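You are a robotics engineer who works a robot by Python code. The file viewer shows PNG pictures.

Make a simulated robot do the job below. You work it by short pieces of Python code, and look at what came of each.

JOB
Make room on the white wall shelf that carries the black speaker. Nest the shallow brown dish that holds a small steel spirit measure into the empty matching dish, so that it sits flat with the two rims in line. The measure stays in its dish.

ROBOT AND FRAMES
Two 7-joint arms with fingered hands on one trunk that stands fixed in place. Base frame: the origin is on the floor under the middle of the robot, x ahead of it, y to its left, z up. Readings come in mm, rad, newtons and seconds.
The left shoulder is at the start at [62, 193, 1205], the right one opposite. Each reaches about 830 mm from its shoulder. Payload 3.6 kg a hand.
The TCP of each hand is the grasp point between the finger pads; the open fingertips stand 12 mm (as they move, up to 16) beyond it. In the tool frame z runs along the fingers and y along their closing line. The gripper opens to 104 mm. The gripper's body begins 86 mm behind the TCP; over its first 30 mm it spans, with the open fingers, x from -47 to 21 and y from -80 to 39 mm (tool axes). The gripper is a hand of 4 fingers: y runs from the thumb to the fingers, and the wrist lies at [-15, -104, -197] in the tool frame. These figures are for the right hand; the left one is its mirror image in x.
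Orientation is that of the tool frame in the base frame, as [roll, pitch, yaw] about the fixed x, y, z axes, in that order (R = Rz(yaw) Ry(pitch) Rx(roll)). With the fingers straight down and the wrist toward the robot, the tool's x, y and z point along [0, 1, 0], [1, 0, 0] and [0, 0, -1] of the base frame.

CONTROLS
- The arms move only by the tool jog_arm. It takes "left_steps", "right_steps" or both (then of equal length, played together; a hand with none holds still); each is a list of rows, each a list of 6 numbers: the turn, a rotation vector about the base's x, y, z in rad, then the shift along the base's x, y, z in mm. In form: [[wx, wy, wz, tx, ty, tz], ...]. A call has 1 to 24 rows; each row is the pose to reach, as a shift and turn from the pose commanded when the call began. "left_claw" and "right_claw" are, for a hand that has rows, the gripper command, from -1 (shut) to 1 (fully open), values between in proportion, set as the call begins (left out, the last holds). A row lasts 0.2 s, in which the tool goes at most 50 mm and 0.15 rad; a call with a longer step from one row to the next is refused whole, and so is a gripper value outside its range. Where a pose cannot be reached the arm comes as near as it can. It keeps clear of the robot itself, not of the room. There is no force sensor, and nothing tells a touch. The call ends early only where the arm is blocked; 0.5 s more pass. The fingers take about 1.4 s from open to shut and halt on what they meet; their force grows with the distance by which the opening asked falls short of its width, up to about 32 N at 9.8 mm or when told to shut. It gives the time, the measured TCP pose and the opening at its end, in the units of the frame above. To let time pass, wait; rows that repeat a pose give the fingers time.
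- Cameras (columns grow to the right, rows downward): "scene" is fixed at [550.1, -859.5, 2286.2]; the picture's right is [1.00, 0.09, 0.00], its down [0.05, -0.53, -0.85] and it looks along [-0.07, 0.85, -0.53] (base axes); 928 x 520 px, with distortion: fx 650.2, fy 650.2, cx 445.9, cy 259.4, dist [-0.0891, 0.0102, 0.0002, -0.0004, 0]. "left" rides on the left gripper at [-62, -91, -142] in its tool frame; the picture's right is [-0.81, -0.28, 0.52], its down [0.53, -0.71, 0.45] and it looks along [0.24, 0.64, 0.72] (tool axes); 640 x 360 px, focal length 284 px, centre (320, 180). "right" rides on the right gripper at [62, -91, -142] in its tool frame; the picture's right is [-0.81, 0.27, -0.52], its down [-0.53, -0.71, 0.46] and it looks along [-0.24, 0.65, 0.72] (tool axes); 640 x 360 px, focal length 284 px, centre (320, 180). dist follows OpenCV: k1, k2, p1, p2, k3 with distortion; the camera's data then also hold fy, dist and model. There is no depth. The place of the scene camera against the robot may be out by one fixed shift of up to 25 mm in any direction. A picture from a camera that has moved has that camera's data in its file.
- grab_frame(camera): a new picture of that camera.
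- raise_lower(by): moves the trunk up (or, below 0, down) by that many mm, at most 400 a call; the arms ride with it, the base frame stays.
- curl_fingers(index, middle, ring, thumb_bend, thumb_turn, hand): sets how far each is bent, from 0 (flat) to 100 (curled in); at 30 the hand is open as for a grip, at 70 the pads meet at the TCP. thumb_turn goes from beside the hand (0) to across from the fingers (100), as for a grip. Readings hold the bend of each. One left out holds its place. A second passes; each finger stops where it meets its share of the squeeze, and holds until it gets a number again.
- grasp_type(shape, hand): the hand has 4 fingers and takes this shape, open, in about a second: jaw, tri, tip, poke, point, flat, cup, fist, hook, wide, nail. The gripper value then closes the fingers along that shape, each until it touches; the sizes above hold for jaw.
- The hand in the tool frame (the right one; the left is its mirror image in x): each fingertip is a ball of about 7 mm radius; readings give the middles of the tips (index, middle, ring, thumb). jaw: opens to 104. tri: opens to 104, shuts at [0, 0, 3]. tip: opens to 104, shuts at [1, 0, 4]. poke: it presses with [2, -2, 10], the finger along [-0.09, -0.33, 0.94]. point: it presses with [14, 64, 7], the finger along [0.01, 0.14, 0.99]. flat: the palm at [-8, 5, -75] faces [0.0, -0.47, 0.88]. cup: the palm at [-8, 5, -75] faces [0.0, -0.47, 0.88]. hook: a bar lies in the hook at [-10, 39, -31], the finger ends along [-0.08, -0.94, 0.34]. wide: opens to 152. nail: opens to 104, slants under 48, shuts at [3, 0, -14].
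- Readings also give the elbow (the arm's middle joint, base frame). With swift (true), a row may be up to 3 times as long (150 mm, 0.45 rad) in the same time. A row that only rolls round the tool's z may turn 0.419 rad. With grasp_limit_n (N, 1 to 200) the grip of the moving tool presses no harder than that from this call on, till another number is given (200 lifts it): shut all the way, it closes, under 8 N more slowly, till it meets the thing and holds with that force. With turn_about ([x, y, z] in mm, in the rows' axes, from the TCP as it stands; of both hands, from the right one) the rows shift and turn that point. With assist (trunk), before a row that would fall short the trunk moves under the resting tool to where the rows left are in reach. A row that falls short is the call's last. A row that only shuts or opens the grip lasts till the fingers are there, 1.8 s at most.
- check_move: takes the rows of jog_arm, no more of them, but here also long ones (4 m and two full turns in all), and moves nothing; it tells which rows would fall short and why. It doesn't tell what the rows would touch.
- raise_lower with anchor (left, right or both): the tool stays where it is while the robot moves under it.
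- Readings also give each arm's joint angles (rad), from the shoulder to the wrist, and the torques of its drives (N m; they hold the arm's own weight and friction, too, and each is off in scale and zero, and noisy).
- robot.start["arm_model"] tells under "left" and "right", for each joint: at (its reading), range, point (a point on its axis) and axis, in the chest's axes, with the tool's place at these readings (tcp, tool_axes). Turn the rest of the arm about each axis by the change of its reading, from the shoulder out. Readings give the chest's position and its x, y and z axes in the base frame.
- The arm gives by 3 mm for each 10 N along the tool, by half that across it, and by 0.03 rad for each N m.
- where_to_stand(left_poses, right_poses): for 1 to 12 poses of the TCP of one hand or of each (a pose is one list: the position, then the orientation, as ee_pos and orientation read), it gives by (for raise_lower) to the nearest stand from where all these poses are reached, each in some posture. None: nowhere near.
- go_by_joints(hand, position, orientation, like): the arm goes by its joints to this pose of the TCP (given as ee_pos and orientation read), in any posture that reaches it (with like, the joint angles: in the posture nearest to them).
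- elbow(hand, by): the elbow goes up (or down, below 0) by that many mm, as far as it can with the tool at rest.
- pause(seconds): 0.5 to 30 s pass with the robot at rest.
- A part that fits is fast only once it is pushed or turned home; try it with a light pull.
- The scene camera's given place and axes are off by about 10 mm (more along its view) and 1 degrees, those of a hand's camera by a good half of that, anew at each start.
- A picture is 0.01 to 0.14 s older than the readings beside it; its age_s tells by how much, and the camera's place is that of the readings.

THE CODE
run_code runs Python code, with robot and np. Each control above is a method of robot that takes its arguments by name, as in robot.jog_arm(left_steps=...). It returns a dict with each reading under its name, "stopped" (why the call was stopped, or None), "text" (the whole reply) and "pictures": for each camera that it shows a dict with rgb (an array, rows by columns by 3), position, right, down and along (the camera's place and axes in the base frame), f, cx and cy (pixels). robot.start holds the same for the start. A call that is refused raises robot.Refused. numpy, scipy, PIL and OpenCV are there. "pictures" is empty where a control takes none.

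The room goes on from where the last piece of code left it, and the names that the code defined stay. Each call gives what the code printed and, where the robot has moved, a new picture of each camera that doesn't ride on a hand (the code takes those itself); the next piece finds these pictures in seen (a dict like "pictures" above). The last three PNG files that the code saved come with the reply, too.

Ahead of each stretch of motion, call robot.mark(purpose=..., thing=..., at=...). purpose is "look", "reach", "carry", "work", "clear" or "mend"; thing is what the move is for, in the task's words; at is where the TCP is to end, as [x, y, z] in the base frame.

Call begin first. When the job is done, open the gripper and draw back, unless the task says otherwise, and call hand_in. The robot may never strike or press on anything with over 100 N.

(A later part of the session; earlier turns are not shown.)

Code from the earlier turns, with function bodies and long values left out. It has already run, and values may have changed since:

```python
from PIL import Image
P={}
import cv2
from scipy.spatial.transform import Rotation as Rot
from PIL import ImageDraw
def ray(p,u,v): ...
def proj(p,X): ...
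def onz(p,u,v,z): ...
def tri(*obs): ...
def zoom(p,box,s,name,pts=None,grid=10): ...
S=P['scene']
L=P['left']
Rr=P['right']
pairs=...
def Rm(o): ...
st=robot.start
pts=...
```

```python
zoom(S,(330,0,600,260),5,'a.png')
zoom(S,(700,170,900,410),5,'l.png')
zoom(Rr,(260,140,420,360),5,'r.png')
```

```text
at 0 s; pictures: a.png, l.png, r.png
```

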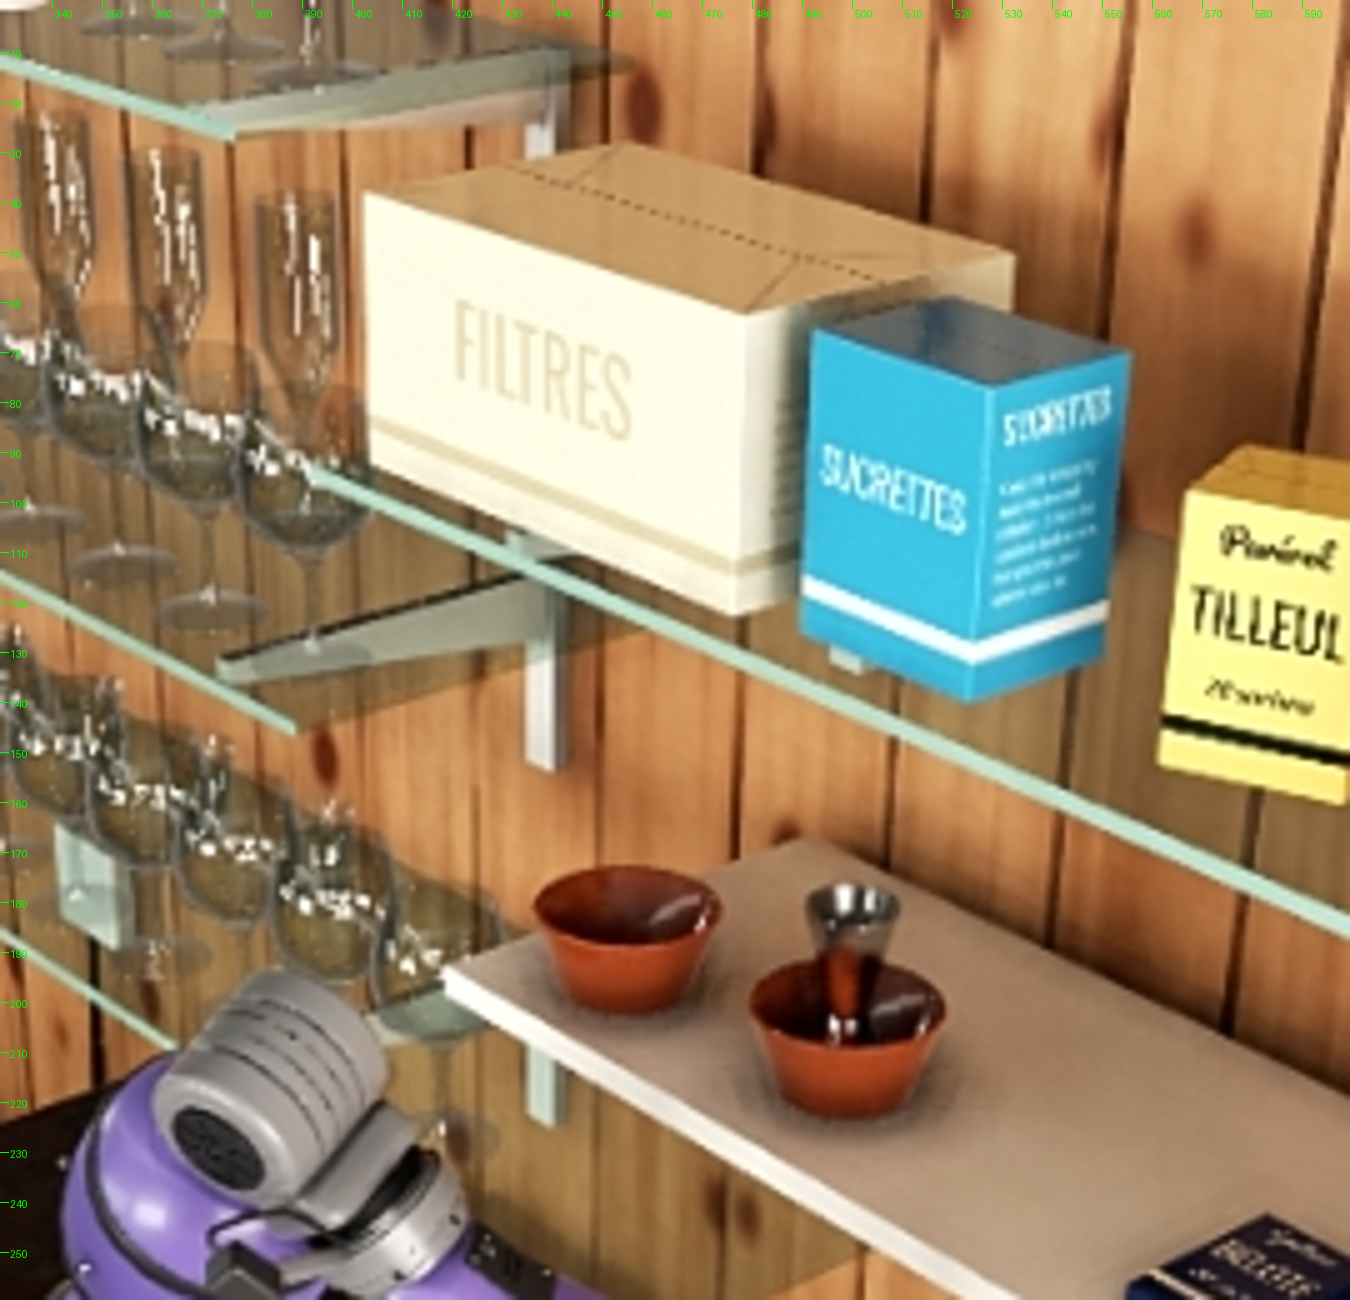

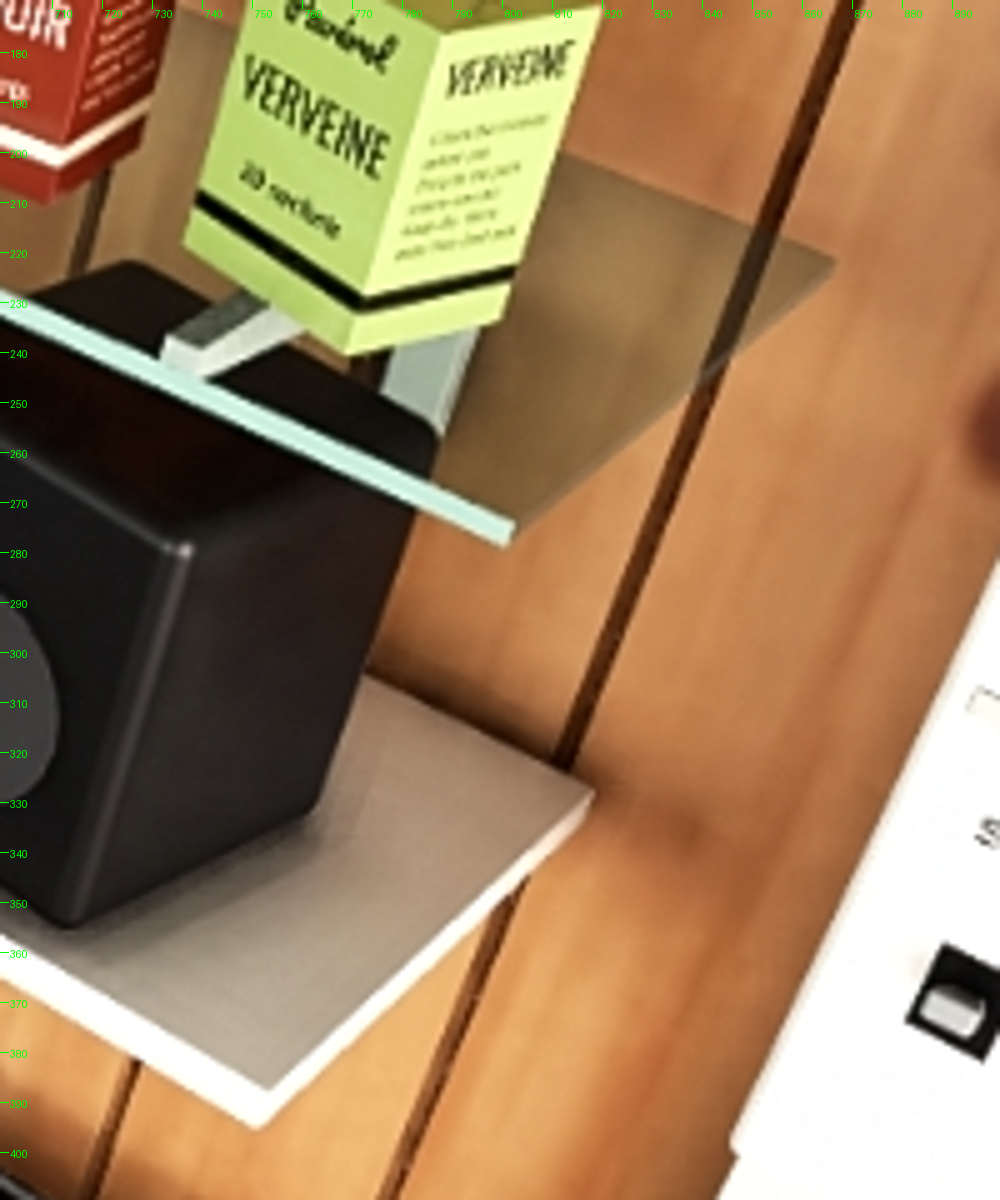

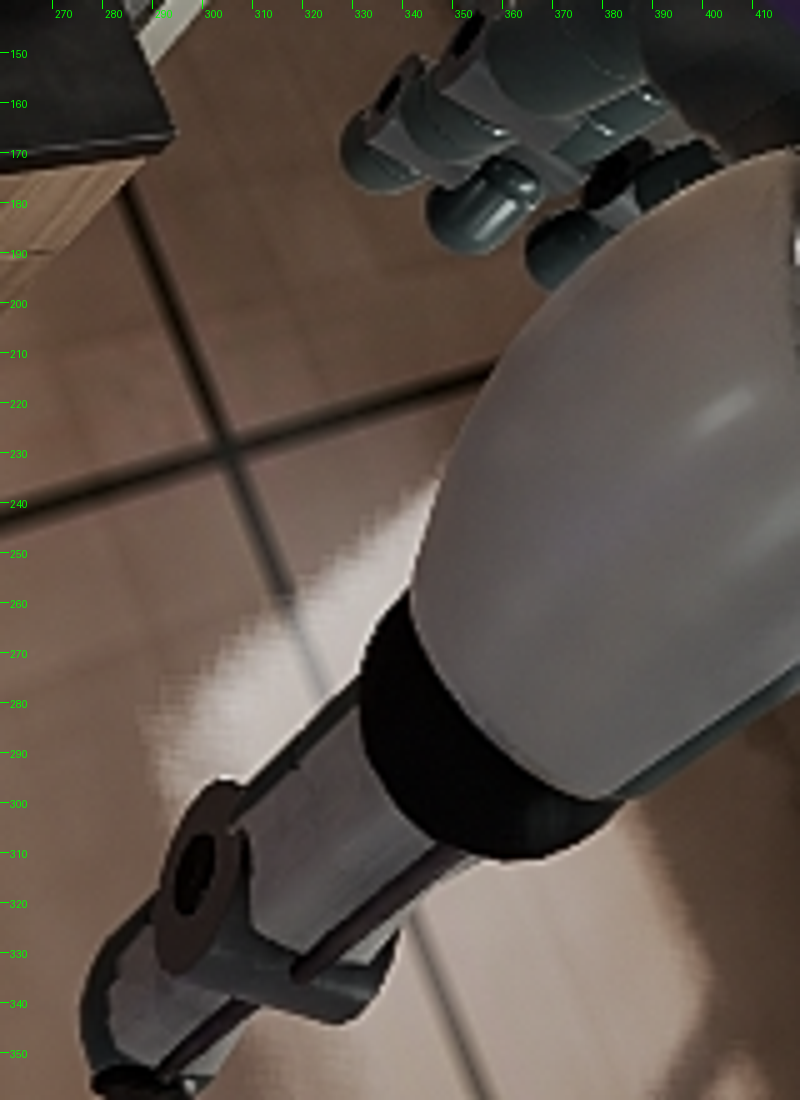

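```python
from scipy.optimize import least_squares
def corr(p,c):
    q=dict(p); A=np.array([p['right'],p['down'],p['along']]).T
    U,_,Vt=np.linalg.svd(A);A=U@Vt
    q['position']=np.array(p['position'])+A@c[:3]
    B=A@Rot.from_rotvec(c[3:6]).as_matrix()
    q['right'],q['down'],q['along']=B.T
    return q
feat=[dict(s=a,l=b) for a,b in pairs]
feat+=[dict(s=(507.2,466.3),l=(390,253),r=(58.5,117.5)),dict(s=(466.3,498.7),l=(453,270.5),r=(69.7,175.5)),dict(s=(453.7,420.8),l=(364.3,341)),dict(s=(455,416.7),l=(358,342.5)),
dict(s=(515.7,460.3),l=(389.5,234.3),r=(75.3,104)),dict(s=(533.5,475.5),l=(397.3,210.7),r=(110.3,104.7)),dict(s=(552.7,491.7),l=(404.7,187.7),r=(141.8,105.7)),
dict(s=(535,410.5),l=(358,180.5),r=(94.3,25.5)),dict(s=(548.3,421),l=(365.3,161),r=(123.5,29.7)),dict(s=(541.5,465.5),l=(391.7,194),r=(122,88.7)),dict(s=(529.3,455),l=(387,210),r=(98,87.3)),
dict(s=(555,426),l=(369,152.5),r=(136.7,32.5)),dict(s=(569.3,437),l=(376.3,133.7),r=(161.5,36.7)),dict(s=(561.3,482),l=(400.3,170),r=(154.3,90.7)),dict(s=(548.3,471),l=(395.5,186),r=(133.3,89)),
dict(s=(515.5,379),l=(333,203.3)),dict(s=(507.5,286),l=(182,311)),dict(l=(425,154.7),r=(180,108.3),s=(563,507)),dict(l=(459.5,48.5),r=(292.5,111.7)),dict(l=(521,71.5),r=(294.5,166)),dict(s=(660,379),l=(283,101)),dict(s=(794,465),l=(333,4))]
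tips={h:np.array(st[h+'_ee_pos'])+np.array(st[h+'_fingertips'])@Rm(st[h+'_orientation']).T for h in['left','right']}
known=[('s',tips['left'][3],(408.5,307.5)),('s',tips['left'][0],(466,312.3)),('s',tips['right'][3],(321,452.5)),('s',tips['right'][2],(393,472.3)),
('l',tips['left'][0],(302.5,158.5)),('l',tips['left'][1],(285.5,170)),('l',tips['left'][3],(348,321)),
('r',tips['right'][0],(336,170)),('r',tips['right'][1],(353.5,181.5)),('r',tips['right'][2],(373,190.5)),('r',tips['right'][3],(289.5,340))]
cam0=dict(s=S,l=L,r=Rr)
X0=np.array([tri(*[(cam0[k],*v) for k,v in f.items()])[0] for f in feat])
def res(x):
    C={k:corr(cam0[k],x[6*i:6*i+6]) for i,k in enumerate('slr')}
    X=x[18:].reshape(-1,3);r=[]
    for f,Xi in zip(feat,X):
        for k,v in f.items(): r+=list((proj(C[k],Xi)[0]+0.0-np.array(v)-0.5)/0.7)
    for k,Xi,v in known: r+=list((proj(C[k],Xi)[0]-np.array(v)-0.5)/(1.0 if k=='s' else 2))
    r+=list(x[:3]/18)+list(x[3:6]/0.015)
    for i in(1,2): r+=list(x[6*i:6*i+3]/5)+list(x[6*i+3:6*i+6]/0.01)
    r+=list((X[:4,2]-X[:4,2].mean())/0.5)+list((X[6:10,2]-X[6:10,2].mean())/0.5)
    return np.array(r)
sol=least_squares(res,np.r_[np.zeros(18),X0.ravel()],loss='soft_l1',x_scale='jac')
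np.set_printoptions(precision=3,suppress=True,linewidth=160)
print(sol.x[:18].reshape(3,6)); print(sol.x[18:].reshape(-1,3)); print(np.round(sol.fun,1))
CS,CL,CR=sol.x[:6],sol.x[6:12],sol.x[12:18]
for c in (S,L,Rr): pass
def fix(p,c):
    q=corr(p,c); q['cx']=p['cx']-.5; q['cy']=p['cy']-.5; return q
S2=fix(S,CS);L2=fix(L,CL)
zs=sol.x[18:].reshape(-1,3)[4:6,2].mean(); print('zs',zs)
for n,uv in dict(FL=(418,192.7),BL=(490.5,166.8),FR=(753,387.5),BR=(818.5,328)).items(): print(n,onz(S2,*uv,zs))
```

```text
[[ 1.13   9.623 15.066 -0.017  0.002 -0.004]
 [ 3.868  1.684 -2.349 -0.016  0.     0.008]
 [-0.892 -0.917  0.526  0.001  0.001  0.001]]
[[ 681.145  288.392 1550.753]
 [ 721.101  247.082 1550.891]
 [ 744.678  350.779 1550.653]
 [ 785.185  310.243 1550.829]
 [ 681.759  288.18  1538.58 ]
 [ 722.476  248.211 1538.038]
 [ 621.097  263.03   920.875]
 [ 520.391  155.041  920.825]
 [ 469.512  408.113  920.847]
 [ 472.049  424.081  920.841]
 [ 637.531  232.784  982.176]
 [ 680.686  189.724  982.467]
 [ 725.247  146.237  981.493]
 [ 667.816  204.743 1188.852]
 [ 696.649  175.059 1190.279]
 [ 695.393  175.386 1037.845]
 [ 665.87   203.563 1038.831]
 [ 710.64   160.96  1189.343]
 [ 739.504  131.042 1190.18 ]
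 [ 738.991  130.692 1038.354]
 [ 709.67   159.767 1038.641]
 [ 619.956  251.852 1237.962]
 [ 599.827  635.462 1226.874]
 [ 740.045   65.893 1034.399]
 [ 967.949 -163.515 1034.418]
 [ 886.28  -266.189  916.924]
 [ 950.883  272.082 1243.458]
 [1180.326   38.6   1242.231]]
[-0.1 -0.7  0.2 -0.   0.1  0.   0.2  0.2 -0.1  0.5 -0.5 -0.3  0.  -0.2  0.2  0.1  0.   0.3 -0.1 -0.  -0.   0.1 -0.  -0.   0.7  0.1  0.2  0.2 -0.3  0.2 -0.1
 -0.2  0.1  0.4  0.4 -0.3 -0.4  0.2 -0.3 -0.2 -0.4  0.1 -0.2 -0.2 -0.   0.1  0.1  0.2  0.1 -0.2 -0.  -0.2 -0.1  0.1  0.2  0.2 -0.1 -0.2 -0.2  0.3  0.5  0.2
  0.3  0.2  0.4  0.1 -0.2 -0.3  0.4 -0.4  0.3  0.  -0.1  0.1  0.5 -0.   0.6 -0.2 -0.5 -0.1 -0.2  0.2 -0.2  0.1  0.2 -0.1  0.2  0.1  0.2 -0.2 -0.4 -0.1 -0.1
 -0.1 -0.1  0.3  0.4 -0.1  0.2 -0.1  0.2 -0.  -0.1  0.1 -0.2 -0.1 -0.5 -0.6 -0.2  0.6 -0.1  0.2 -0.1 -0.1 -0.   0.1 -0.1 -0.   0.6  0.8  0.4 -0.2  0.5 -0.4
  0.   0.1  0.1 -0.1 -0.1 -0.4 -0.4  0.4 -0.1  0.3 -0.3 -0.1 -0.1  0.3 -0.4 -0.1 -0.2  0.1 -0.3  0.1  0.  -0.3 -0.2  0.1 -0.4  0.1 -0.1  0.1  0.3 -0.4 -0.2
 -0.3 -0.4 -0.3 -0.1  0.7  0.3  0.   0.1  0.5  0.8 -1.1  0.1 -0.2  0.8  0.3 -0.5 -1.6  0.   0.8 -0.2 -0.2  0.1  0.1  0.1  0.1 -0.1  0.2 -0.3  0.1  0.1 -0.
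 -0.  -0. ]
zs 1538.3093193415655
FL [ 362.903  571.454 1538.309]
BL [ 536.943  740.252 1538.309]
FR [ 986.244  -59.494 1538.309]
BR [1159.204  107.75  1538.309]
at 0 s; pictures: none, as the robot has not moved
```

```python
def circ(c,r,z,n=72):
    a=np.linspace(0,2*np.pi,n,endpoint=False); return np.c_[c[0]+r*np.cos(a),c[1]+r*np.sin(a),np.full(n,z)]
def ext(p,c,r,z):
    q=proj(p,circ(c,r,z,360)); return q[:,0].min(),q[:,0].max(),q[:,1].min(),q[:,1].max()
def rs(x):
    a=x[:2];b=x[2:4];R,H,r=x[4:7]
    e=[]
    e+=list(np.array(ext(S2,a,R,zs+H))-[436.1,473.8,172.3,188.8])
    e+=list(np.array(ext(S2,b,R,zs+H))-[479.4,518.8,191.2,209.2])
    q=ext(S2,a,r,zs); e+=[q[3]-202.4,(q[0]-442.5)*.5,(q[1]-466.8)*.5]
    q=ext(S2,b,r,zs); e+=[q[3]-223.2,(q[0]-485.5)*.5,(q[1]-511)*.5]
    return e
s=least_squares(rs,[460,560,550,480,45,40,30]);print(s.x,s.fun)
A_=s.x[:2];B_=s.x[2:4];Rd,Hd,rd=s.x[4:]
# jigger top assuming above B
for h in (70,75,80,85,90): print(h,onz(S2,500.2,180.3,zs+h), np.linalg.norm(onz(S2,490.7,180.3,zs+h)-onz(S2,509.6,180.3,zs+h)))
FL=onz(S2,418,192.7,zs);FR=onz(S2,753,387.5,zs);BL=onz(S2,490.5,166.8,zs);BR=onz(S2,818.5,328,zs)
eu=(FR-FL)/np.linalg.norm(FR-FL); en=np.array([-eu[1],eu[0],0])
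def sh(X): X=np.array(X,float); d=X[:2]-FL[:2]; return np.array([d@eu[:2],d@en[:2],(X[2]-zs) if len(X)>2 else 0])
print(eu,en,sh(A_),sh(B_),sh(BL),sh(BR))
def onwall(p,u,v,n):
    o,d=ray(p,u,v); return o+d*(n-(o-FL)@en)/(d@en)
g=onwall(S2,866.5,221.7,242);print('glass back corner',g,sh(g))
for uv in[(802.5,274),(392,92.5),(733,238),(431,106)]: X=onz(S2,*uv,g[2]);print(uv,X,sh(X))
for uv in[(499,134),(438,153.5),(438,224.5),(503,248)]: X=onwall(S2,*uv,235);print(uv,X,sh(X))
zoom(S,(405,160,535,235),10,'l.png',grid=5,pts=np.vstack([proj(S2,circ(c,r,z)) for c in(A_,B_) for r,z in((Rd,zs+Hd),(rd,zs))]))
```

```text
[454.648 558.532 562.086 467.314  44.909  44.083  29.52 ] [ 0.141 -0.177  0.054 -0.007 -0.057  0.085 -0.225  0.172 -0.024  0.058  0.014  0.022 -0.049 -0.007]
70 [ 562.653  515.894 1608.309] 43.89371681335054
75 [ 562.562  505.561 1613.309] 43.56207377585304
80 [ 562.47   495.228 1618.309] 43.2304307383556
85 [ 562.379  484.894 1623.309] 42.8987877008581
90 [ 562.288  474.561 1628.309] 42.5671446633606
[ 0.703 -0.711  0.   ] [0.711 0.703 0.   ] [73.672 56.184  0.   ] [214.07   68.504   0.   ] [  2.236 242.441   0.   ] [889.515 240.58    0.   ]
glass back corner [1166.557  102.328 1766.348] [898.54  242.    228.039]
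(802.5, 274) [ 994.903  -66.806 1766.348] [898.22    1.021 228.039]
(392, 92.5) [ 295.45   644.635 1766.348] [-99.466   3.446 228.039]
(733, 238) [ 920.896   25.61  1766.348] [780.464  13.323 228.039]
(431, 106) [ 398.212  558.799 1766.348] [ 33.818  16.223 228.039]
(499, 134) [ 555.17   711.215 1643.89 ] [ 35.703 235.    105.581]
(438, 153.5) [ 382.16   886.336 1506.555] [-210.468  235.     -31.755]
(438, 224.5) [ 381.595  886.909 1268.956] [-211.272  235.    -269.353]
(503, 248) [ 581.917  684.142 1320.485] [  73.76   235.    -217.824]
at 0 s; pictures: l.png
```

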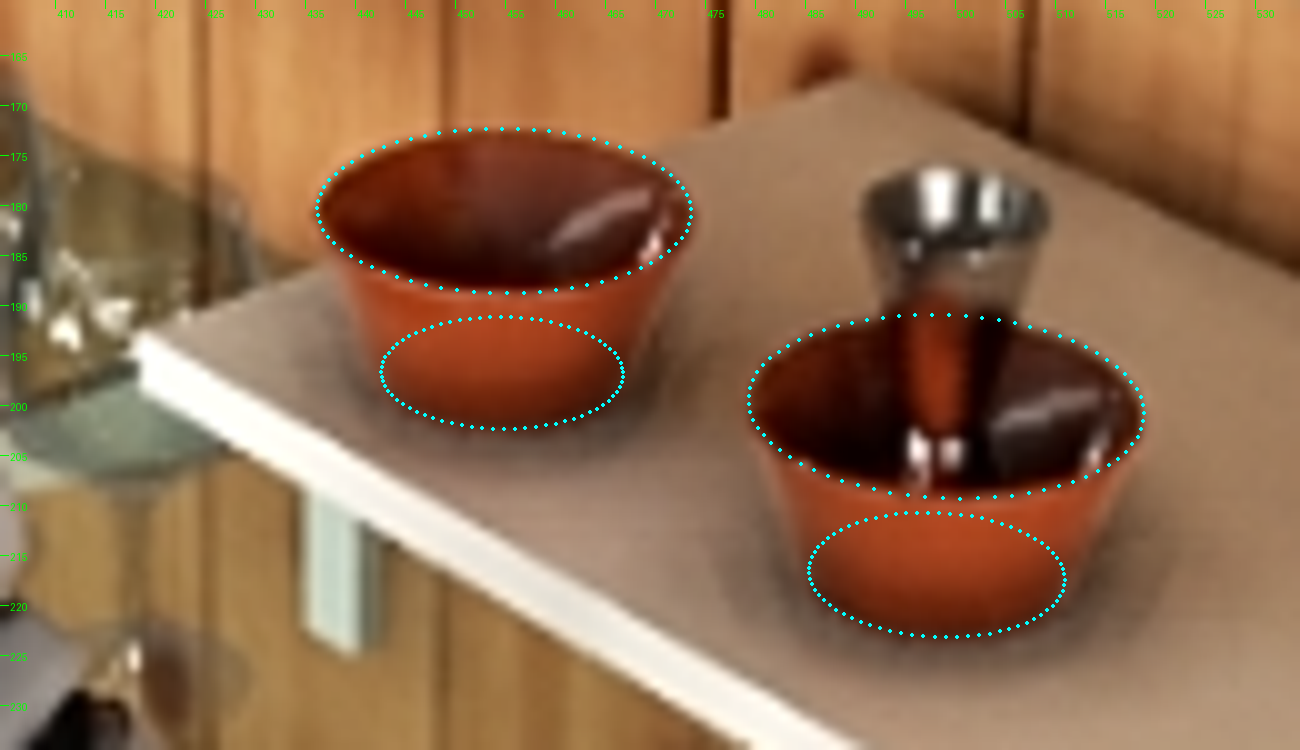

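```python
zoom(S,(395,255,485,325),14,'a.png',grid=5)
zoom(S,(305,395,415,485),12,'l.png',grid=5)
R2=fix(Rr,CR)
def totool(h,X,st=st): return Rm(st[h+'_orientation']).T@(X-np.array(st[h+'_ee_pos']))
for n,a,b in[('PIP',(458.5,299.7),(284.7,133)),('DIP',(463,309),(301.5,146)),('thIP',(410.3,302),(338,291))]:
    X,e=tri((S2,*a),(L2,*b));print(n,totool('left',X),e)
for uv in[(389,146),(376.5,27)]: X=onwall(S2,*uv,0);print(uv,X,sh(X))
def Rtool(az,th,roll=0):
    az,th,roll=np.radians([az,th,roll])
    z=np.array([np.cos(az)*np.cos(th),np.sin(az)*np.cos(th),-np.sin(th)]); y=np.array([-np.sin(az),np.cos(az),0]); x=np.cross(y,z)
    f=np.array([np.cos(az),np.sin(az),0])
    return Rot.from_rotvec(f*roll).as_matrix()@np.c_[x,y,z]
def eul(R): return Rot.from_matrix(R).as_euler('xyz').tolist()
for az,th in[(25,35),(25,20),(25,10),(35,20),(15,20)]:
    R=Rtool(az,th); f=np.array([np.cos(np.radians(az)),np.sin(np.radians(az)),0])
    ps=[np.r_[B_,zs+38],np.r_[B_,zs+90],np.r_[A_,zs+90],np.r_[A_,zs+48],np.r_[B_,zs+60]-110*f,np.r_[A_,zs+70]-110*f]
    r=robot.where_to_stand(left_poses=[list(map(float,p))+eul(R) for p in ps]); print(az,th,r['text'])
```

```text
PIP [-17.086  43.874 -36.651] [np.float64(0.38868550573284144), np.float64(0.3886855057328748)]
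DIP [-15.238  52.87  -12.531] [np.float64(0.027634764973495263), np.float64(0.027634764973605442)]
thIP [-10.73  -52.114 -20.19 ] [np.float64(0.875656888686904), np.float64(0.8756568886869006)]
(389, 146) [ 280.795  654.565 1623.841] [-116.83     0.      85.532]
(376.5, 27) [ 259.437  676.183 1912.624] [-147.219   -0.     374.315]
25 35 by: None
25 20 by: None
25 10 by: 100.0
35 20 by: None
15 20 by: 100.0
at 0 s; pictures: scene, a.png, l.png
```

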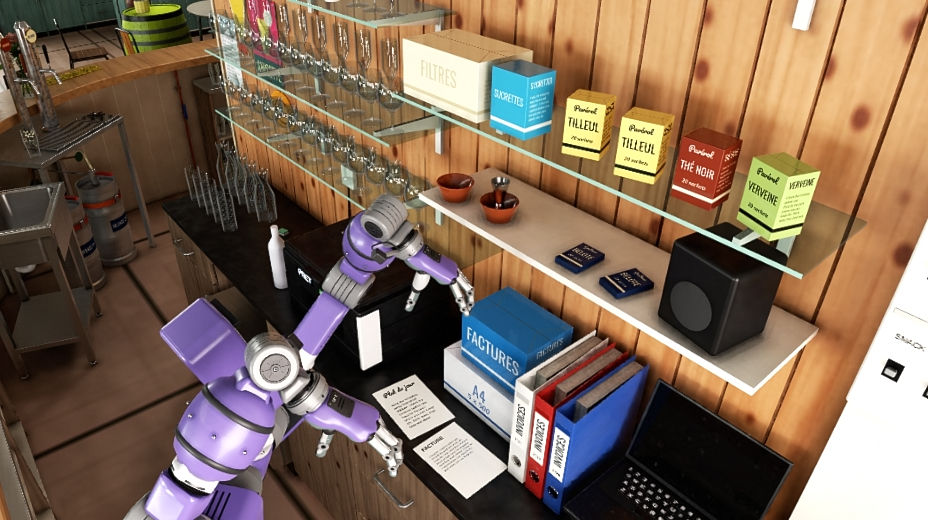

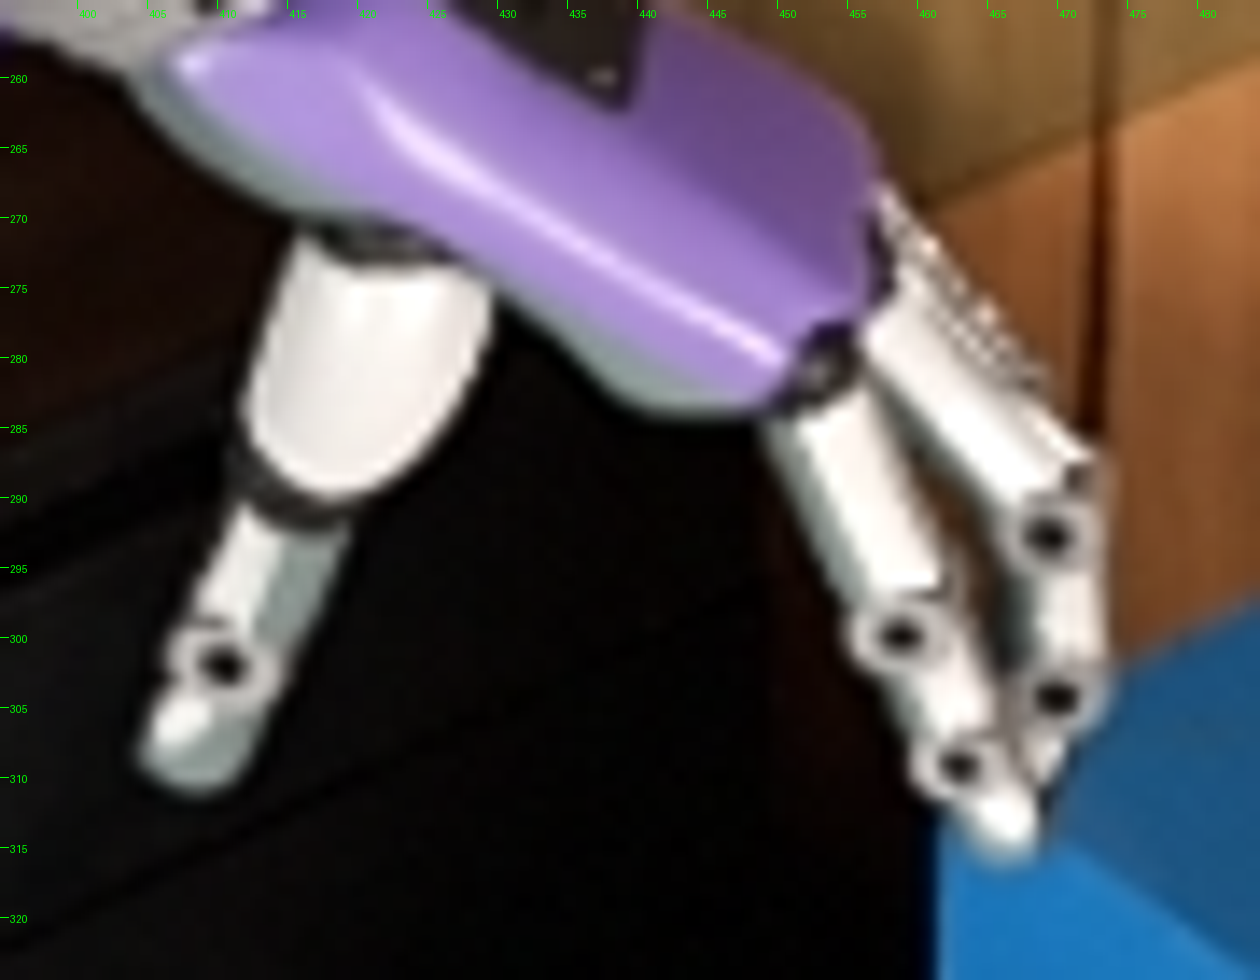

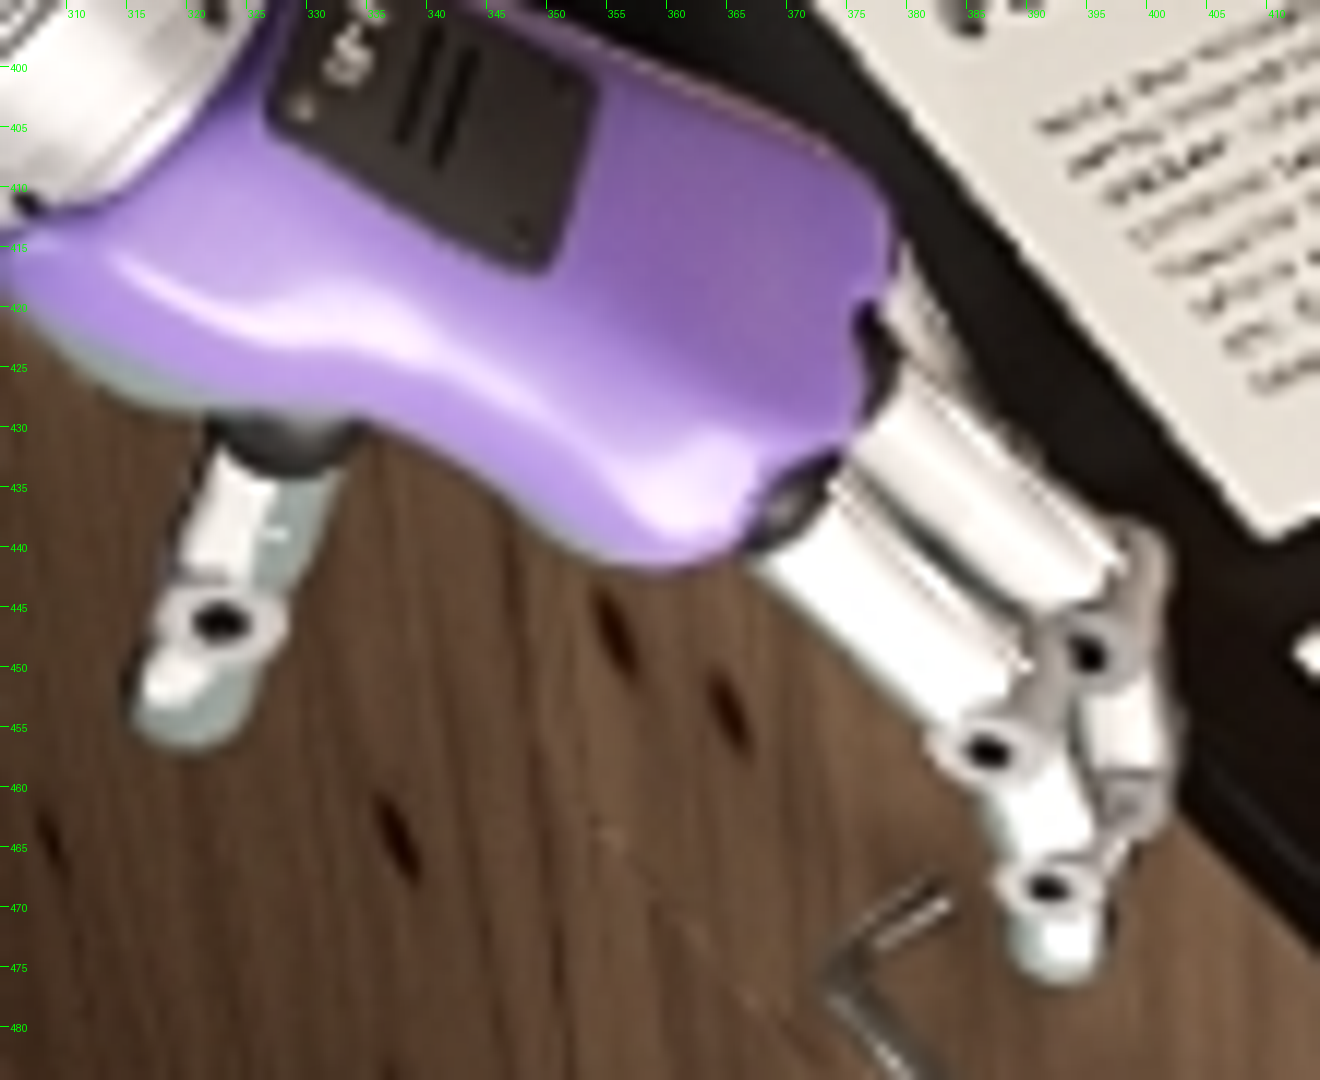

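```python
def wts(ps,R): return robot.where_to_stand(left_poses=[list(map(float,p))+eul(R) for p in ps])['text']
for th in(0,10,20,30,40):
  for az in(0,15,30,45):
    R=Rtool(az,th)
    print(th,az,wts([np.r_[B_,zs+38]],R),wts([np.r_[B_,zs+90]],R),wts([np.r_[A_,zs+90]],R), '| flipped', wts([np.r_[B_,zs+38],np.r_[B_,zs+90],np.r_[A_,zs+90]],R@np.diag([-1,-1,1])))
```

```text
code9:6: UserWarning: Gimbal lock detected. Setting third angle to zero since it is not possible to uniquely determine all angles.
  print(th,az,wts([np.r_[B_,zs+38]],R),wts([np.r_[B_,zs+90]],R),wts([np.r_[A_,zs+90]],R), '| flipped', wts([np.r_[B_,zs+38],np.r_[B_,zs+90],np.r_[A_,zs+90]],R@np.diag([-1,-1,1])))
0 0 by: 100.0 by: 100.0 by: 100.0 | flipped by: None
0 15 by: 100.0 by: 100.0 by: 100.0 | flipped by: None
0 30 by: 100.0 by: 100.0 by: 100.0 | flipped by: 100.0
0 45 by: 100.0 by: None by: 100.0 | flipped by: 100.0
10 0 by: 100.0 by: 100.0 by: 100.0 | flipped by: None
10 15 by: 100.0 by: 100.0 by: 100.0 | flipped by: None
10 30 by: 100.0 by: 100.0 by: 100.0 | flipped by: 100.0
10 45 by: 100.0 by: None by: 100.0 | flipped by: 100.0
20 0 by: 100.0 by: 100.0 by: 100.0 | flipped by: None
20 15 by: 100.0 by: 100.0 by: 100.0 | flipped by: None
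20 30 by: 100.0 by: None by: 100.0 | flipped by: None
20 45 by: None by: None by: 100.0 | flipped by: None
30 0 by: 100.0 by: None by: 100.0 | flipped by: None
30 15 by: 100.0 by: None by: 100.0 | flipped by: None
30 30 by: None by: None by: 100.0 | flipped by: None
30 45 by: None by: None by: None | flipped by: None
40 0 by: None by: None by: None | flipped by: None
40 15 by: None by: None by: None | flipped by: None
40 30 by: None by: None by: None | flipped by: None
40 45 by: None by: None by: None | flipped by: None
at 0 s; pictures: scene
```

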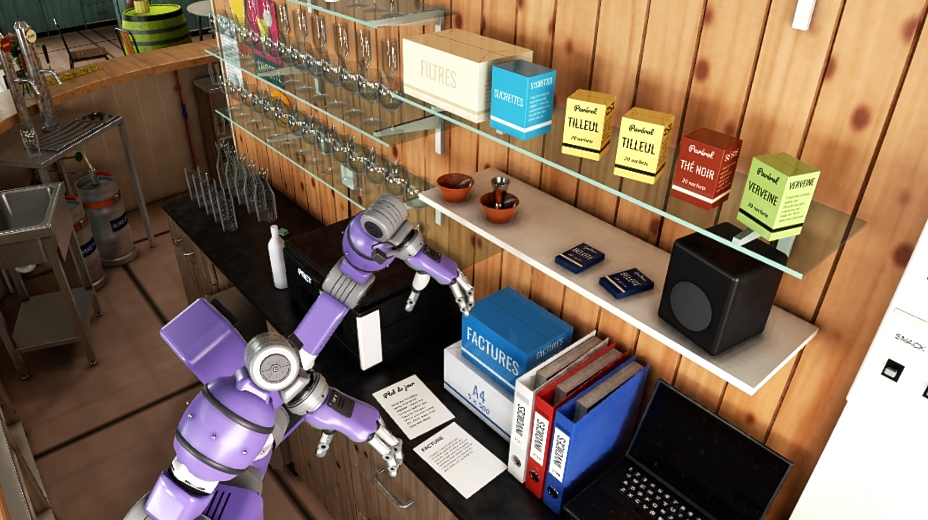

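```python
def onplane_tool(p,uv,h,x,st=st):
    o,d=ray(p,*uv); R=Rm(st[h+'_orientation']); o=R.T@(o-np.array(st[h+'_ee_pos'])); d=R.T@d
    return o+d*(x-o[0])/d[0]
for n,uv,h,x in[('iMCP',(453,281),'left',-16),('iPIP',(458.8,299.9),'left',-16),('iDIP',(463,309.2),'left',-15),('mPIP',(469.3,292.8),'left',1.5),('mDIP',(469.8,304.3),'left',1.5),('mMCP',(456,273),'left',3),
  ('R rPIP',(386.7,457),'right',-40),('R rDIP',(391.7,468.5),'right',-38),('R rMCP',(370.5,436.5),'right',-40),('R mPIP',(395.2,449),'right',-20),('R mMCP',(376,424),'right',-17),('R thIP',(322.7,446.3),'right',-10),('R thMCP',(328,431),'right',-5),
  ('thIP',(410.3,302),'left',-10.7),('thMCP',(415.5,290),'left',-3),('thbase',(422.5,273),'left',-8),('palm',(443,283.5),'left',-15),('palm2',(432,275),'left',-18)]:
    print(n,onplane_tool(S2,uv,h,x))
AM=robot.start['arm_model']['left']
def fk(q):
    pts=[np.array(p,float) for p in AM['point']];ax=[np.array(a,float)/np.linalg.norm(a) for a in AM['axis']]
    R=np.eye(3);t=np.zeros(3);J=[]
    for i in range(7):
        J.append(R@pts[i]+t)
        Ri=Rot.from_rotvec(ax[i]*(q[i]-AM['at'][i])).as_matrix()
        t=t+R@(pts[i]-Ri@pts[i]);R=R@Ri
    return R@np.array(AM['tcp'])+t,R@np.array(AM['tool_axes']).T,np.array(J)
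CA=np.array(st['chest axes']).T;CP=np.array(st['chest position'])
p,R,J=fk(st['left_joint angles']);print(CP+CA@p,CA@R,CP+J@CA.T)
sho=CP+CA@J[1]+[0,0,100]
for th in(0,10,20,30):
  for az in(0,15,30,45):
    R=Rtool(az,th); print(th,az,[int(np.linalg.norm(np.r_[c,zs+z]+R@[15,-104,-197]-sho)) for c,z in((B_,38),(B_,90),(A_,90))])
```

```text
iMCP [-16.     32.387 -79.382]
iPIP [-16.     44.252 -34.953]
iDIP [-15.     52.881 -11.885]
mPIP [  1.5    63.818 -40.824]
mDIP [  1.5    65.492 -12.554]
mMCP [  3.     36.756 -85.479]
R rPIP [-40.     53.047 -47.232]
R rDIP [-38.     58.854 -19.928]
R rMCP [-40.     31.86  -88.482]
R mPIP [-20.     62.267 -42.459]
R mMCP [-17.     35.765 -89.707]
R thIP [-10.    -51.479 -23.828]
R thMCP [ -5.    -41.412 -53.367]
thIP [-10.7   -52.839 -19.455]
thMCP [ -3.    -42.805 -44.02 ]
thbase [ -8.    -27.549 -88.978]
palm [-15.     12.953 -71.592]
palm2 [-18.     -8.004 -92.259]
[ 447.105  193.332 1473.703] [[-0.004  1.    -0.002]
 [ 1.     0.004 -0.002]
 [-0.002 -0.002 -1.   ]] [[  61.648  124.3   1203.792]
 [  61.648  192.3   1203.792]
 [ 111.171  239.734 1267.56 ]
 [ 229.95   325.917 1431.915]
 [ 274.261  305.034 1515.233]
 [ 342.936  208.341 1671.139]
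 [ 375.974  208.407 1627.127]]
0 0 [433, 465, 450]
0 15 [441, 474, 441]
0 30 [468, 499, 450]
0 45 [509, 537, 475]
10 0 [454, 489, 475]
10 15 [463, 497, 466]
10 30 [488, 521, 474]
10 45 [527, 558, 499]
20 0 [481, 517, 502]
20 15 [489, 525, 495]
20 30 [514, 548, 504]
20 45 [551, 583, 527]
30 0 [511, 548, 532]
30 15 [520, 557, 527]
30 30 [544, 579, 536]
30 45 [578, 612, 558]
at 0 s; pictures: none, as the robot has not moved
```

```python
robot.mark(purpose="reach",thing="the brown dish that holds the steel spirit measure",at=[570,472,1588])
r=robot.raise_lower(by=100); cur=r
print(r['text'])
```

```text
t: 1.8
left_ee_pos: [451.1, 192.9, 1572.7]
left_orientation: [-3.138, 0.002, 1.571]
left_gripper_width: 104.0
left_shape: jaw
left_bend: [30.0, 30.0, 30.0, 30.0, 97.0]
left_fingertips: [[-6.2, 58.0, 2.6], [10.5, 59.2, 3.8], [28.1, 59.7, 0.2], [-0.8, -58.8, 2.3]]
left_joint angles: [2.456, 0.396, -1.122, 0.845, 1.312, -2.005, 0.417]
left_joint torques: [13.86, -0.88, 2.93, 0.4, -0.18, 0.66, 0.08]
left_elbow: [211.0, 290.4, 1524.5]
right_ee_pos: [366.4, -192.8, 1572.9]
right_orientation: [-3.14, 0.002, 1.569]
right_gripper_width: 103.5
right_shape: jaw
right_bend: [30.0, 30.0, 30.0, 30.0, 97.0]
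right_fingertips: [[6.0, 57.7, 2.6], [-11.3, 59.3, 4.2], [-28.8, 58.2, 0.5], [-0.4, -59.2, 1.8]]
right_joint angles: [-0.185, 2.557, 1.208, 1.225, 2.044, -1.742, 0.586]
right_joint torques: [10.26, 4.57, 5.71, -2.83, -0.28, 0.54, 0.08]
right_elbow: [97.3, -342.8, 1572.4]
trunk travel left (down, up): [-536.0, 0.0]
chest position: [-13.7, -0.1, 1315.4]
chest axes: [[0.992, 0.0, -0.1262], [0.0, 1.0, 0.0], [0.1262, 0.0, 0.992]]
at 2 s; pictures: scene
```

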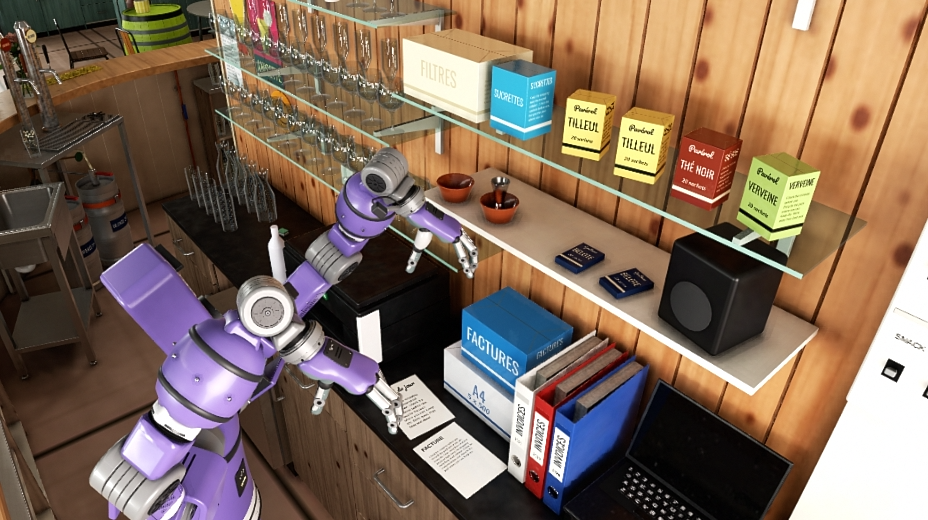

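```python
S1=robot.grab_frame(camera='scene')['pictures']['scene']; L1=robot.grab_frame(camera='left')['pictures']['left']; st1=cur
FG={'i':(np.array([[-6,32,-80],[-7,44,-36],[-6,53,-12],[-6.2,58,2.6]],float),[9,8.5,8,7]),
    'm':(np.array([[12,36,-87],[11,63,-41],[10.5,65.5,-12.5],[10.5,59.2,3.8]],float),[9,8.5,8,7]),
    'r':(np.array([[33,32,-88],[31,53,-47],[29,59,-19],[28.1,59.7,.2]],float),[9,8.5,8,7]),
    't':(np.array([[-8,-28,-88],[-3,-42,-48],[-1,-52,-21],[-.8,-58.8,2.3]],float),[17,10,8,7])}
def finger(k,b,n=14):
    Q,rad=FG[k]; a=np.radians((b-30)*.8)*(1 if k!='t' else -1)
    Q=(Q-Q[0])@Rot.from_rotvec([a,0,0]).as_matrix().T+Q[0]
    s=np.linspace(0,3,3*n+1)
    return np.c_[[np.interp(s,range(4),Q[:,j]) for j in range(3)]].T,np.interp(s,range(4),rad)
def sdish(X,c):  # solid cone, base centre c
    rho=np.hypot(X[:,0]-c[0],X[:,1]-c[1]); z=X[:,2]-c[2]; p=np.c_[rho,z]
    V=np.array([[0,0],[rd,0],[Rd,Hd],[0,Hd]]); best=np.full(len(X),1e9);cp=np.zeros_like(p)
    for a,b in zip(V[:-1],V[1:]):
        t=np.clip((p-a)@(b-a)/((b-a)@(b-a)),0,1); q=a+t[:,None]*(b-a); d=np.linalg.norm(p-q,axis=1)
        m=d<best;best[m]=d[m];cp[m]=q[m]
    ins=(z>0)&(z<Hd)&(rho<rd+(Rd-rd)*z/Hd)
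    return np.where(ins,-best,best),cp
def close(k,p,R,c,give=.7):
    lo,hi=10,62
    for _ in range(16):
        b=(lo+hi)/2; Q,rad=finger(k,b); X=p+Q@R.T; d,cp=sdish(X,c)
        if (d-rad).min()<-give: hi=b
        else: lo=b
    i=np.argmin(d-rad)
    return b,np.degrees(np.arctan2(X[i,1]-c[1],X[i,0]-c[0])),Hd-cp[i,1],Hd-(X[i,2]-c[2]),Q[i],X,rad
def hstop(X,rad,c):
    for h in np.arange(40,0,-.5):
        if (sdish(X,c-[0,0,h])[0]-rad).min()<-.7: return h
    return 0
c=np.r_[B_,zs]
for th,roll in[(5,8),(10,9),(10,11),(15,11),(15,13)]:
  for fz in(0,6,12,18):
    R=Rtool(25,th,roll); pm=np.array([10.5,50,5.])
    p=c+R@[0,0,fz]; p[2]=zs+Hd-5.5-(R@pm)[2]
    o={k:close(k,p,R,c) for k in 'tmr'}
    print(th,roll,fz,'dz %.0f'%(p[2]-zs),' | '.join('%s b%.1f az%.0f dep%.1f/%.1f z%.0f h%.1f'%(k,v[0],v[1],v[2],v[3],v[4][2],hstop(v[5],v[6],c)) for k,v in o.items()),'opp %.0f'%(o['m'][1]-o['t'][1]), 'low %.0f'%((o['r'][5][:,2]-o['r'][6]).min()-zs))
```

```text
5 8 0 dz 42 t b35.0 az-81 dep3.9/6.2 z-14 h11.0 | m b38.5 az109 dep3.7/5.8 z6 h10.0 | r b46.0 az113 dep22.2/24.2 z4 h30.5 opp 191 low 13
5 8 6 dz 42 t b32.6 az-90 dep1.6/4.2 z-28 h9.5 | m b39.4 az102 dep3.9/6.0 z6 h10.0 | r b46.5 az108 dep22.0/24.2 z1 h30.5 opp 192 low 13
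5 8 12 dz 42 t b29.3 az-92 dep0.1/2.9 z-37 h7.0 | m b41.0 az94 dep4.2/6.3 z6 h10.5 | r b47.1 az108 dep21.7/23.9 z-4 h30.5 opp 187 low 13
5 8 18 dz 42 t b25.2 az-95 dep0.0/1.5 z-45 h4.0 | m b43.3 az91 dep4.0/6.2 z3 h11.0 | r b47.9 az108 dep21.3/23.6 z-10 h30.5 opp 186 low 12
10 9 0 dz 42 t b35.1 az-83 dep3.7/6.0 z-16 h12.5 | m b38.6 az110 dep3.9/5.9 z6 h10.0 | r b46.2 az116 dep22.1/24.2 z4 h30.0 opp 193 low 13
10 9 6 dz 42 t b32.3 az-91 dep0.1/2.7 z-30 h8.5 | m b39.5 az103 dep4.1/6.1 z6 h10.5 | r b46.6 az112 dep21.7/23.8 z2 h30.5 opp 195 low 13
10 9 12 dz 42 t b28.8 az-92 dep0.0/1.2 z-37 h4.0 | m b41.0 az96 dep4.4/6.5 z6 h11.0 | r b47.1 az111 dep20.9/23.1 z-4 h30.5 opp 188 low 13
10 9 18 dz 42 t b25.0 az-92 dep0.0/-0.3 z-43 h0.0 | m b43.2 az92 dep4.0/6.1 z3 h11.0 | r b47.7 az110 dep20.0/22.4 z-9 h30.5 opp 185 low 13
10 11 0 dz 40 t b36.1 az-81 dep7.4/9.7 z-14 h17.5 | m b38.7 az110 dep4.0/6.0 z6 h10.0 | r b46.9 az116 dep22.5/24.6 z4 h30.5 opp 192 low 12
10 11 6 dz 40 t b33.5 az-90 dep4.0/6.6 z-28 h15.0 | m b39.6 az103 dep4.2/6.3 z6 h10.5 | r b47.3 az112 dep22.2/24.3 z2 h31.0 opp 193 low 12
10 11 12 dz 40 t b30.1 az-94 dep1.1/4.0 z-38 h11.0 | m b41.2 az96 dep4.7/6.7 z6 h11.0 | r b47.9 az111 dep21.3/23.5 z-4 h31.0 opp 190 low 12
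10 11 18 dz 40 t b25.6 az-96 dep0.0/1.9 z-47 h7.0 | m b43.4 az94 dep3.9/6.1 z2 h11.5 | r b48.5 az110 dep20.5/22.8 z-9 h31.0 opp 190 low 12
15 11 0 dz 40 t b35.7 az-91 dep2.9/5.4 z-23 h16.5 | m b38.7 az111 dep4.0/6.1 z6 h10.0 | r b46.9 az119 dep22.1/24.2 z4 h30.5 opp 202 low 13
15 11 6 dz 40 t b32.5 az-93 dep0.0/2.7 z-32 h11.5 | m b39.6 az105 dep4.3/6.4 z6 h10.5 | r b47.1 az113 dep21.8/23.9 z3 h30.5 opp 197 low 13
15 11 12 dz 40 t b28.9 az-91 dep0.0/1.4 z-37 h5.0 | m b41.1 az97 dep4.7/6.8 z6 h11.0 | r b47.5 az114 dep20.1/22.4 z-4 h30.5 opp 188 low 13
15 11 18 dz 40 t b25.0 az-91 dep0.0/-0.6 z-43 h0.0 | m b43.2 az95 dep3.6/5.8 z2 h11.5 | r b47.9 az114 dep18.8/21.1 z-9 h30.5 opp 187 low 13
15 13 0 dz 38 t b36.7 az-81 dep9.3/11.7 z-14 h22.0 | m b38.8 az111 dep4.1/6.2 z6 h10.5 | r b47.6 az119 dep22.6/24.7 z4 h31.0 opp 192 low 12
15 13 6 dz 38 t b33.9 az-91 dep4.1/6.7 z-30 h18.5 | m b39.7 az105 dep4.4/6.5 z6 h11.0 | r b47.8 az113 dep22.3/24.4 z3 h31.0 opp 196 low 12
15 13 12 dz 38 t b30.1 az-95 dep0.4/3.2 z-40 h13.0 | m b41.4 az99 dep4.5/6.6 z5 h11.5 | r b48.2 az114 dep20.6/22.8 z-4 h31.0 opp 194 low 12
15 13 18 dz 38 t b25.4 az-95 dep0.0/1.2 z-47 h6.5 | m b43.4 az97 dep3.4/5.6 z1 h12.0 | r b48.7 az113 dep19.3/21.6 z-9 h31.0 opp 192 low 12
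at 2 s; pictures: none, as the robot has not moved
```

```python
def pose(r=None):
    r=r or cur; return np.array(r['left_ee_pos'],float),Rm(r['left_orientation'])
def rows_from(p0,R0,poses): return [[*map(float,Rot.from_matrix(R@R0.T).as_rotvec()),*map(float,p-p0)] for p,R in poses]
def interp(p0,R0,p1,R1,n,ease=True):
    w=Rot.from_matrix(R1@R0.T).as_rotvec(); out=[]
    for i in range(1,n+1):
        s=i/n
        if ease: s=0.5*s+0.5*(3*s*s-2*s**3)
        out.append((p0+(p1-p0)*s,Rot.from_rotvec(w*s).as_matrix()@R0))
    return out
def clear(p,R,b,dishes):
    out={}
    X=np.vstack([finger(k,b[k])[0] for k in 'imrt']);rad=np.concatenate([finger(k,b[k])[1] for k in 'imrt'])
    X=p+X@R.T
    for n,c in dishes.items(): out[n]=round(float((sdish(X,c)[0]-rad).min()),1)
    n_=(X-FL)@en; dz=np.maximum(0,np.maximum(X[:,2]-zs,zs-20-X[:,2]))
    out['shelf']=round(float((np.hypot(np.maximum(0,-n_),dz)-rad).min()),1)
    return out
Rg=Rtool(28,7,8.3); pg=np.r_[B_,0]+Rg@[0,0,2]; pg[2]=zs+42
D={'A':np.r_[A_,zs],'B':np.r_[B_,zs]}
bo=dict(i=15,m=22,r=24,t=21)
for a in(30,36,42):
    f=np.array([np.cos(np.radians(a)),np.sin(np.radians(a)),0])
    print(a,[clear(pg-f*d,Rg,bo,D) for d in(0,20,40,60,80,100,120)])
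f=np.array([np.cos(np.radians(36)),np.sin(np.radians(36)),0])
p0,R0=pose()
pw1=pg-f*165+[0,0,15]
path=interp(p0,R0,pw1,Rg,21)
print(pw1,[clear(p,R,bo,D)['shelf'] for p,R in path])
rows=rows_from(p0,R0,path)
print(np.abs(np.linalg.norm(np.diff(np.array(rows)[:,:3],axis=0),axis=1)).max())
print(robot.check_move(left_steps=rows+rows_from(p0,R0,[(pg,Rg),(pg+[0,0,52],Rg),(pg+np.r_[A_-B_,52],Rg)]))['text'])
```

```text
30 [{'A': 10.1, 'B': 10.5, 'shelf': 16.0}, {'A': 6.8, 'B': 20.0, 'shelf': 16.6}, {'A': 5.5, 'B': 26.9, 'shelf': 17.1}, {'A': 10.3, 'B': 37.9, 'shelf': 17.3}, {'A': 17.3, 'B': 51.6, 'shelf': 17.4}, {'A': 27.7, 'B': 67.1, 'shelf': 20.1}, {'A': 41.3, 'B': 83.7, 'shelf': 32.5}]
36 [{'A': 10.1, 'B': 10.5, 'shelf': 16.0}, {'A': 8.9, 'B': 17.9, 'shelf': 16.6}, {'A': 9.6, 'B': 23.1, 'shelf': 17.1}, {'A': 16.1, 'B': 32.9, 'shelf': 17.4}, {'A': 24.8, 'B': 45.8, 'shelf': 17.4}, {'A': 35.9, 'B': 60.8, 'shelf': 21.0}, {'A': 49.7, 'B': 77.1, 'shelf': 34.6}]
42 [{'A': 10.1, 'B': 10.5, 'shelf': 16.0}, {'A': 11.0, 'B': 15.8, 'shelf': 16.6}, {'A': 13.7, 'B': 19.2, 'shelf': 17.1}, {'A': 21.7, 'B': 27.6, 'shelf': 17.4}, {'A': 32.1, 'B': 39.7, 'shelf': 17.4}, {'A': 43.9, 'B': 54.2, 'shelf': 21.6}, {'A': 58.0, 'B': 70.3, 'shelf': 35.6}]
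[ 430.334  371.292 1595.309] [130.6, 127.0, 123.3, 119.5, 116.0, 112.7, 109.7, 107.0, 104.5, 102.2, 100.0, 97.8, 95.6, 93.4, 91.2, 89.0, 87.0, 85.1, 83.3, 81.8, 80.5]
0.13466537821995628
every row is in reach
left fingertips at the last pose, as now bent (base frame): [[429.0, 611.0, 1649.0], [426.0, 614.0, 1632.0], [419.0, 614.0, 1616.0], [482.0, 509.0, 1626.0]]
at 2 s; pictures: scene
```

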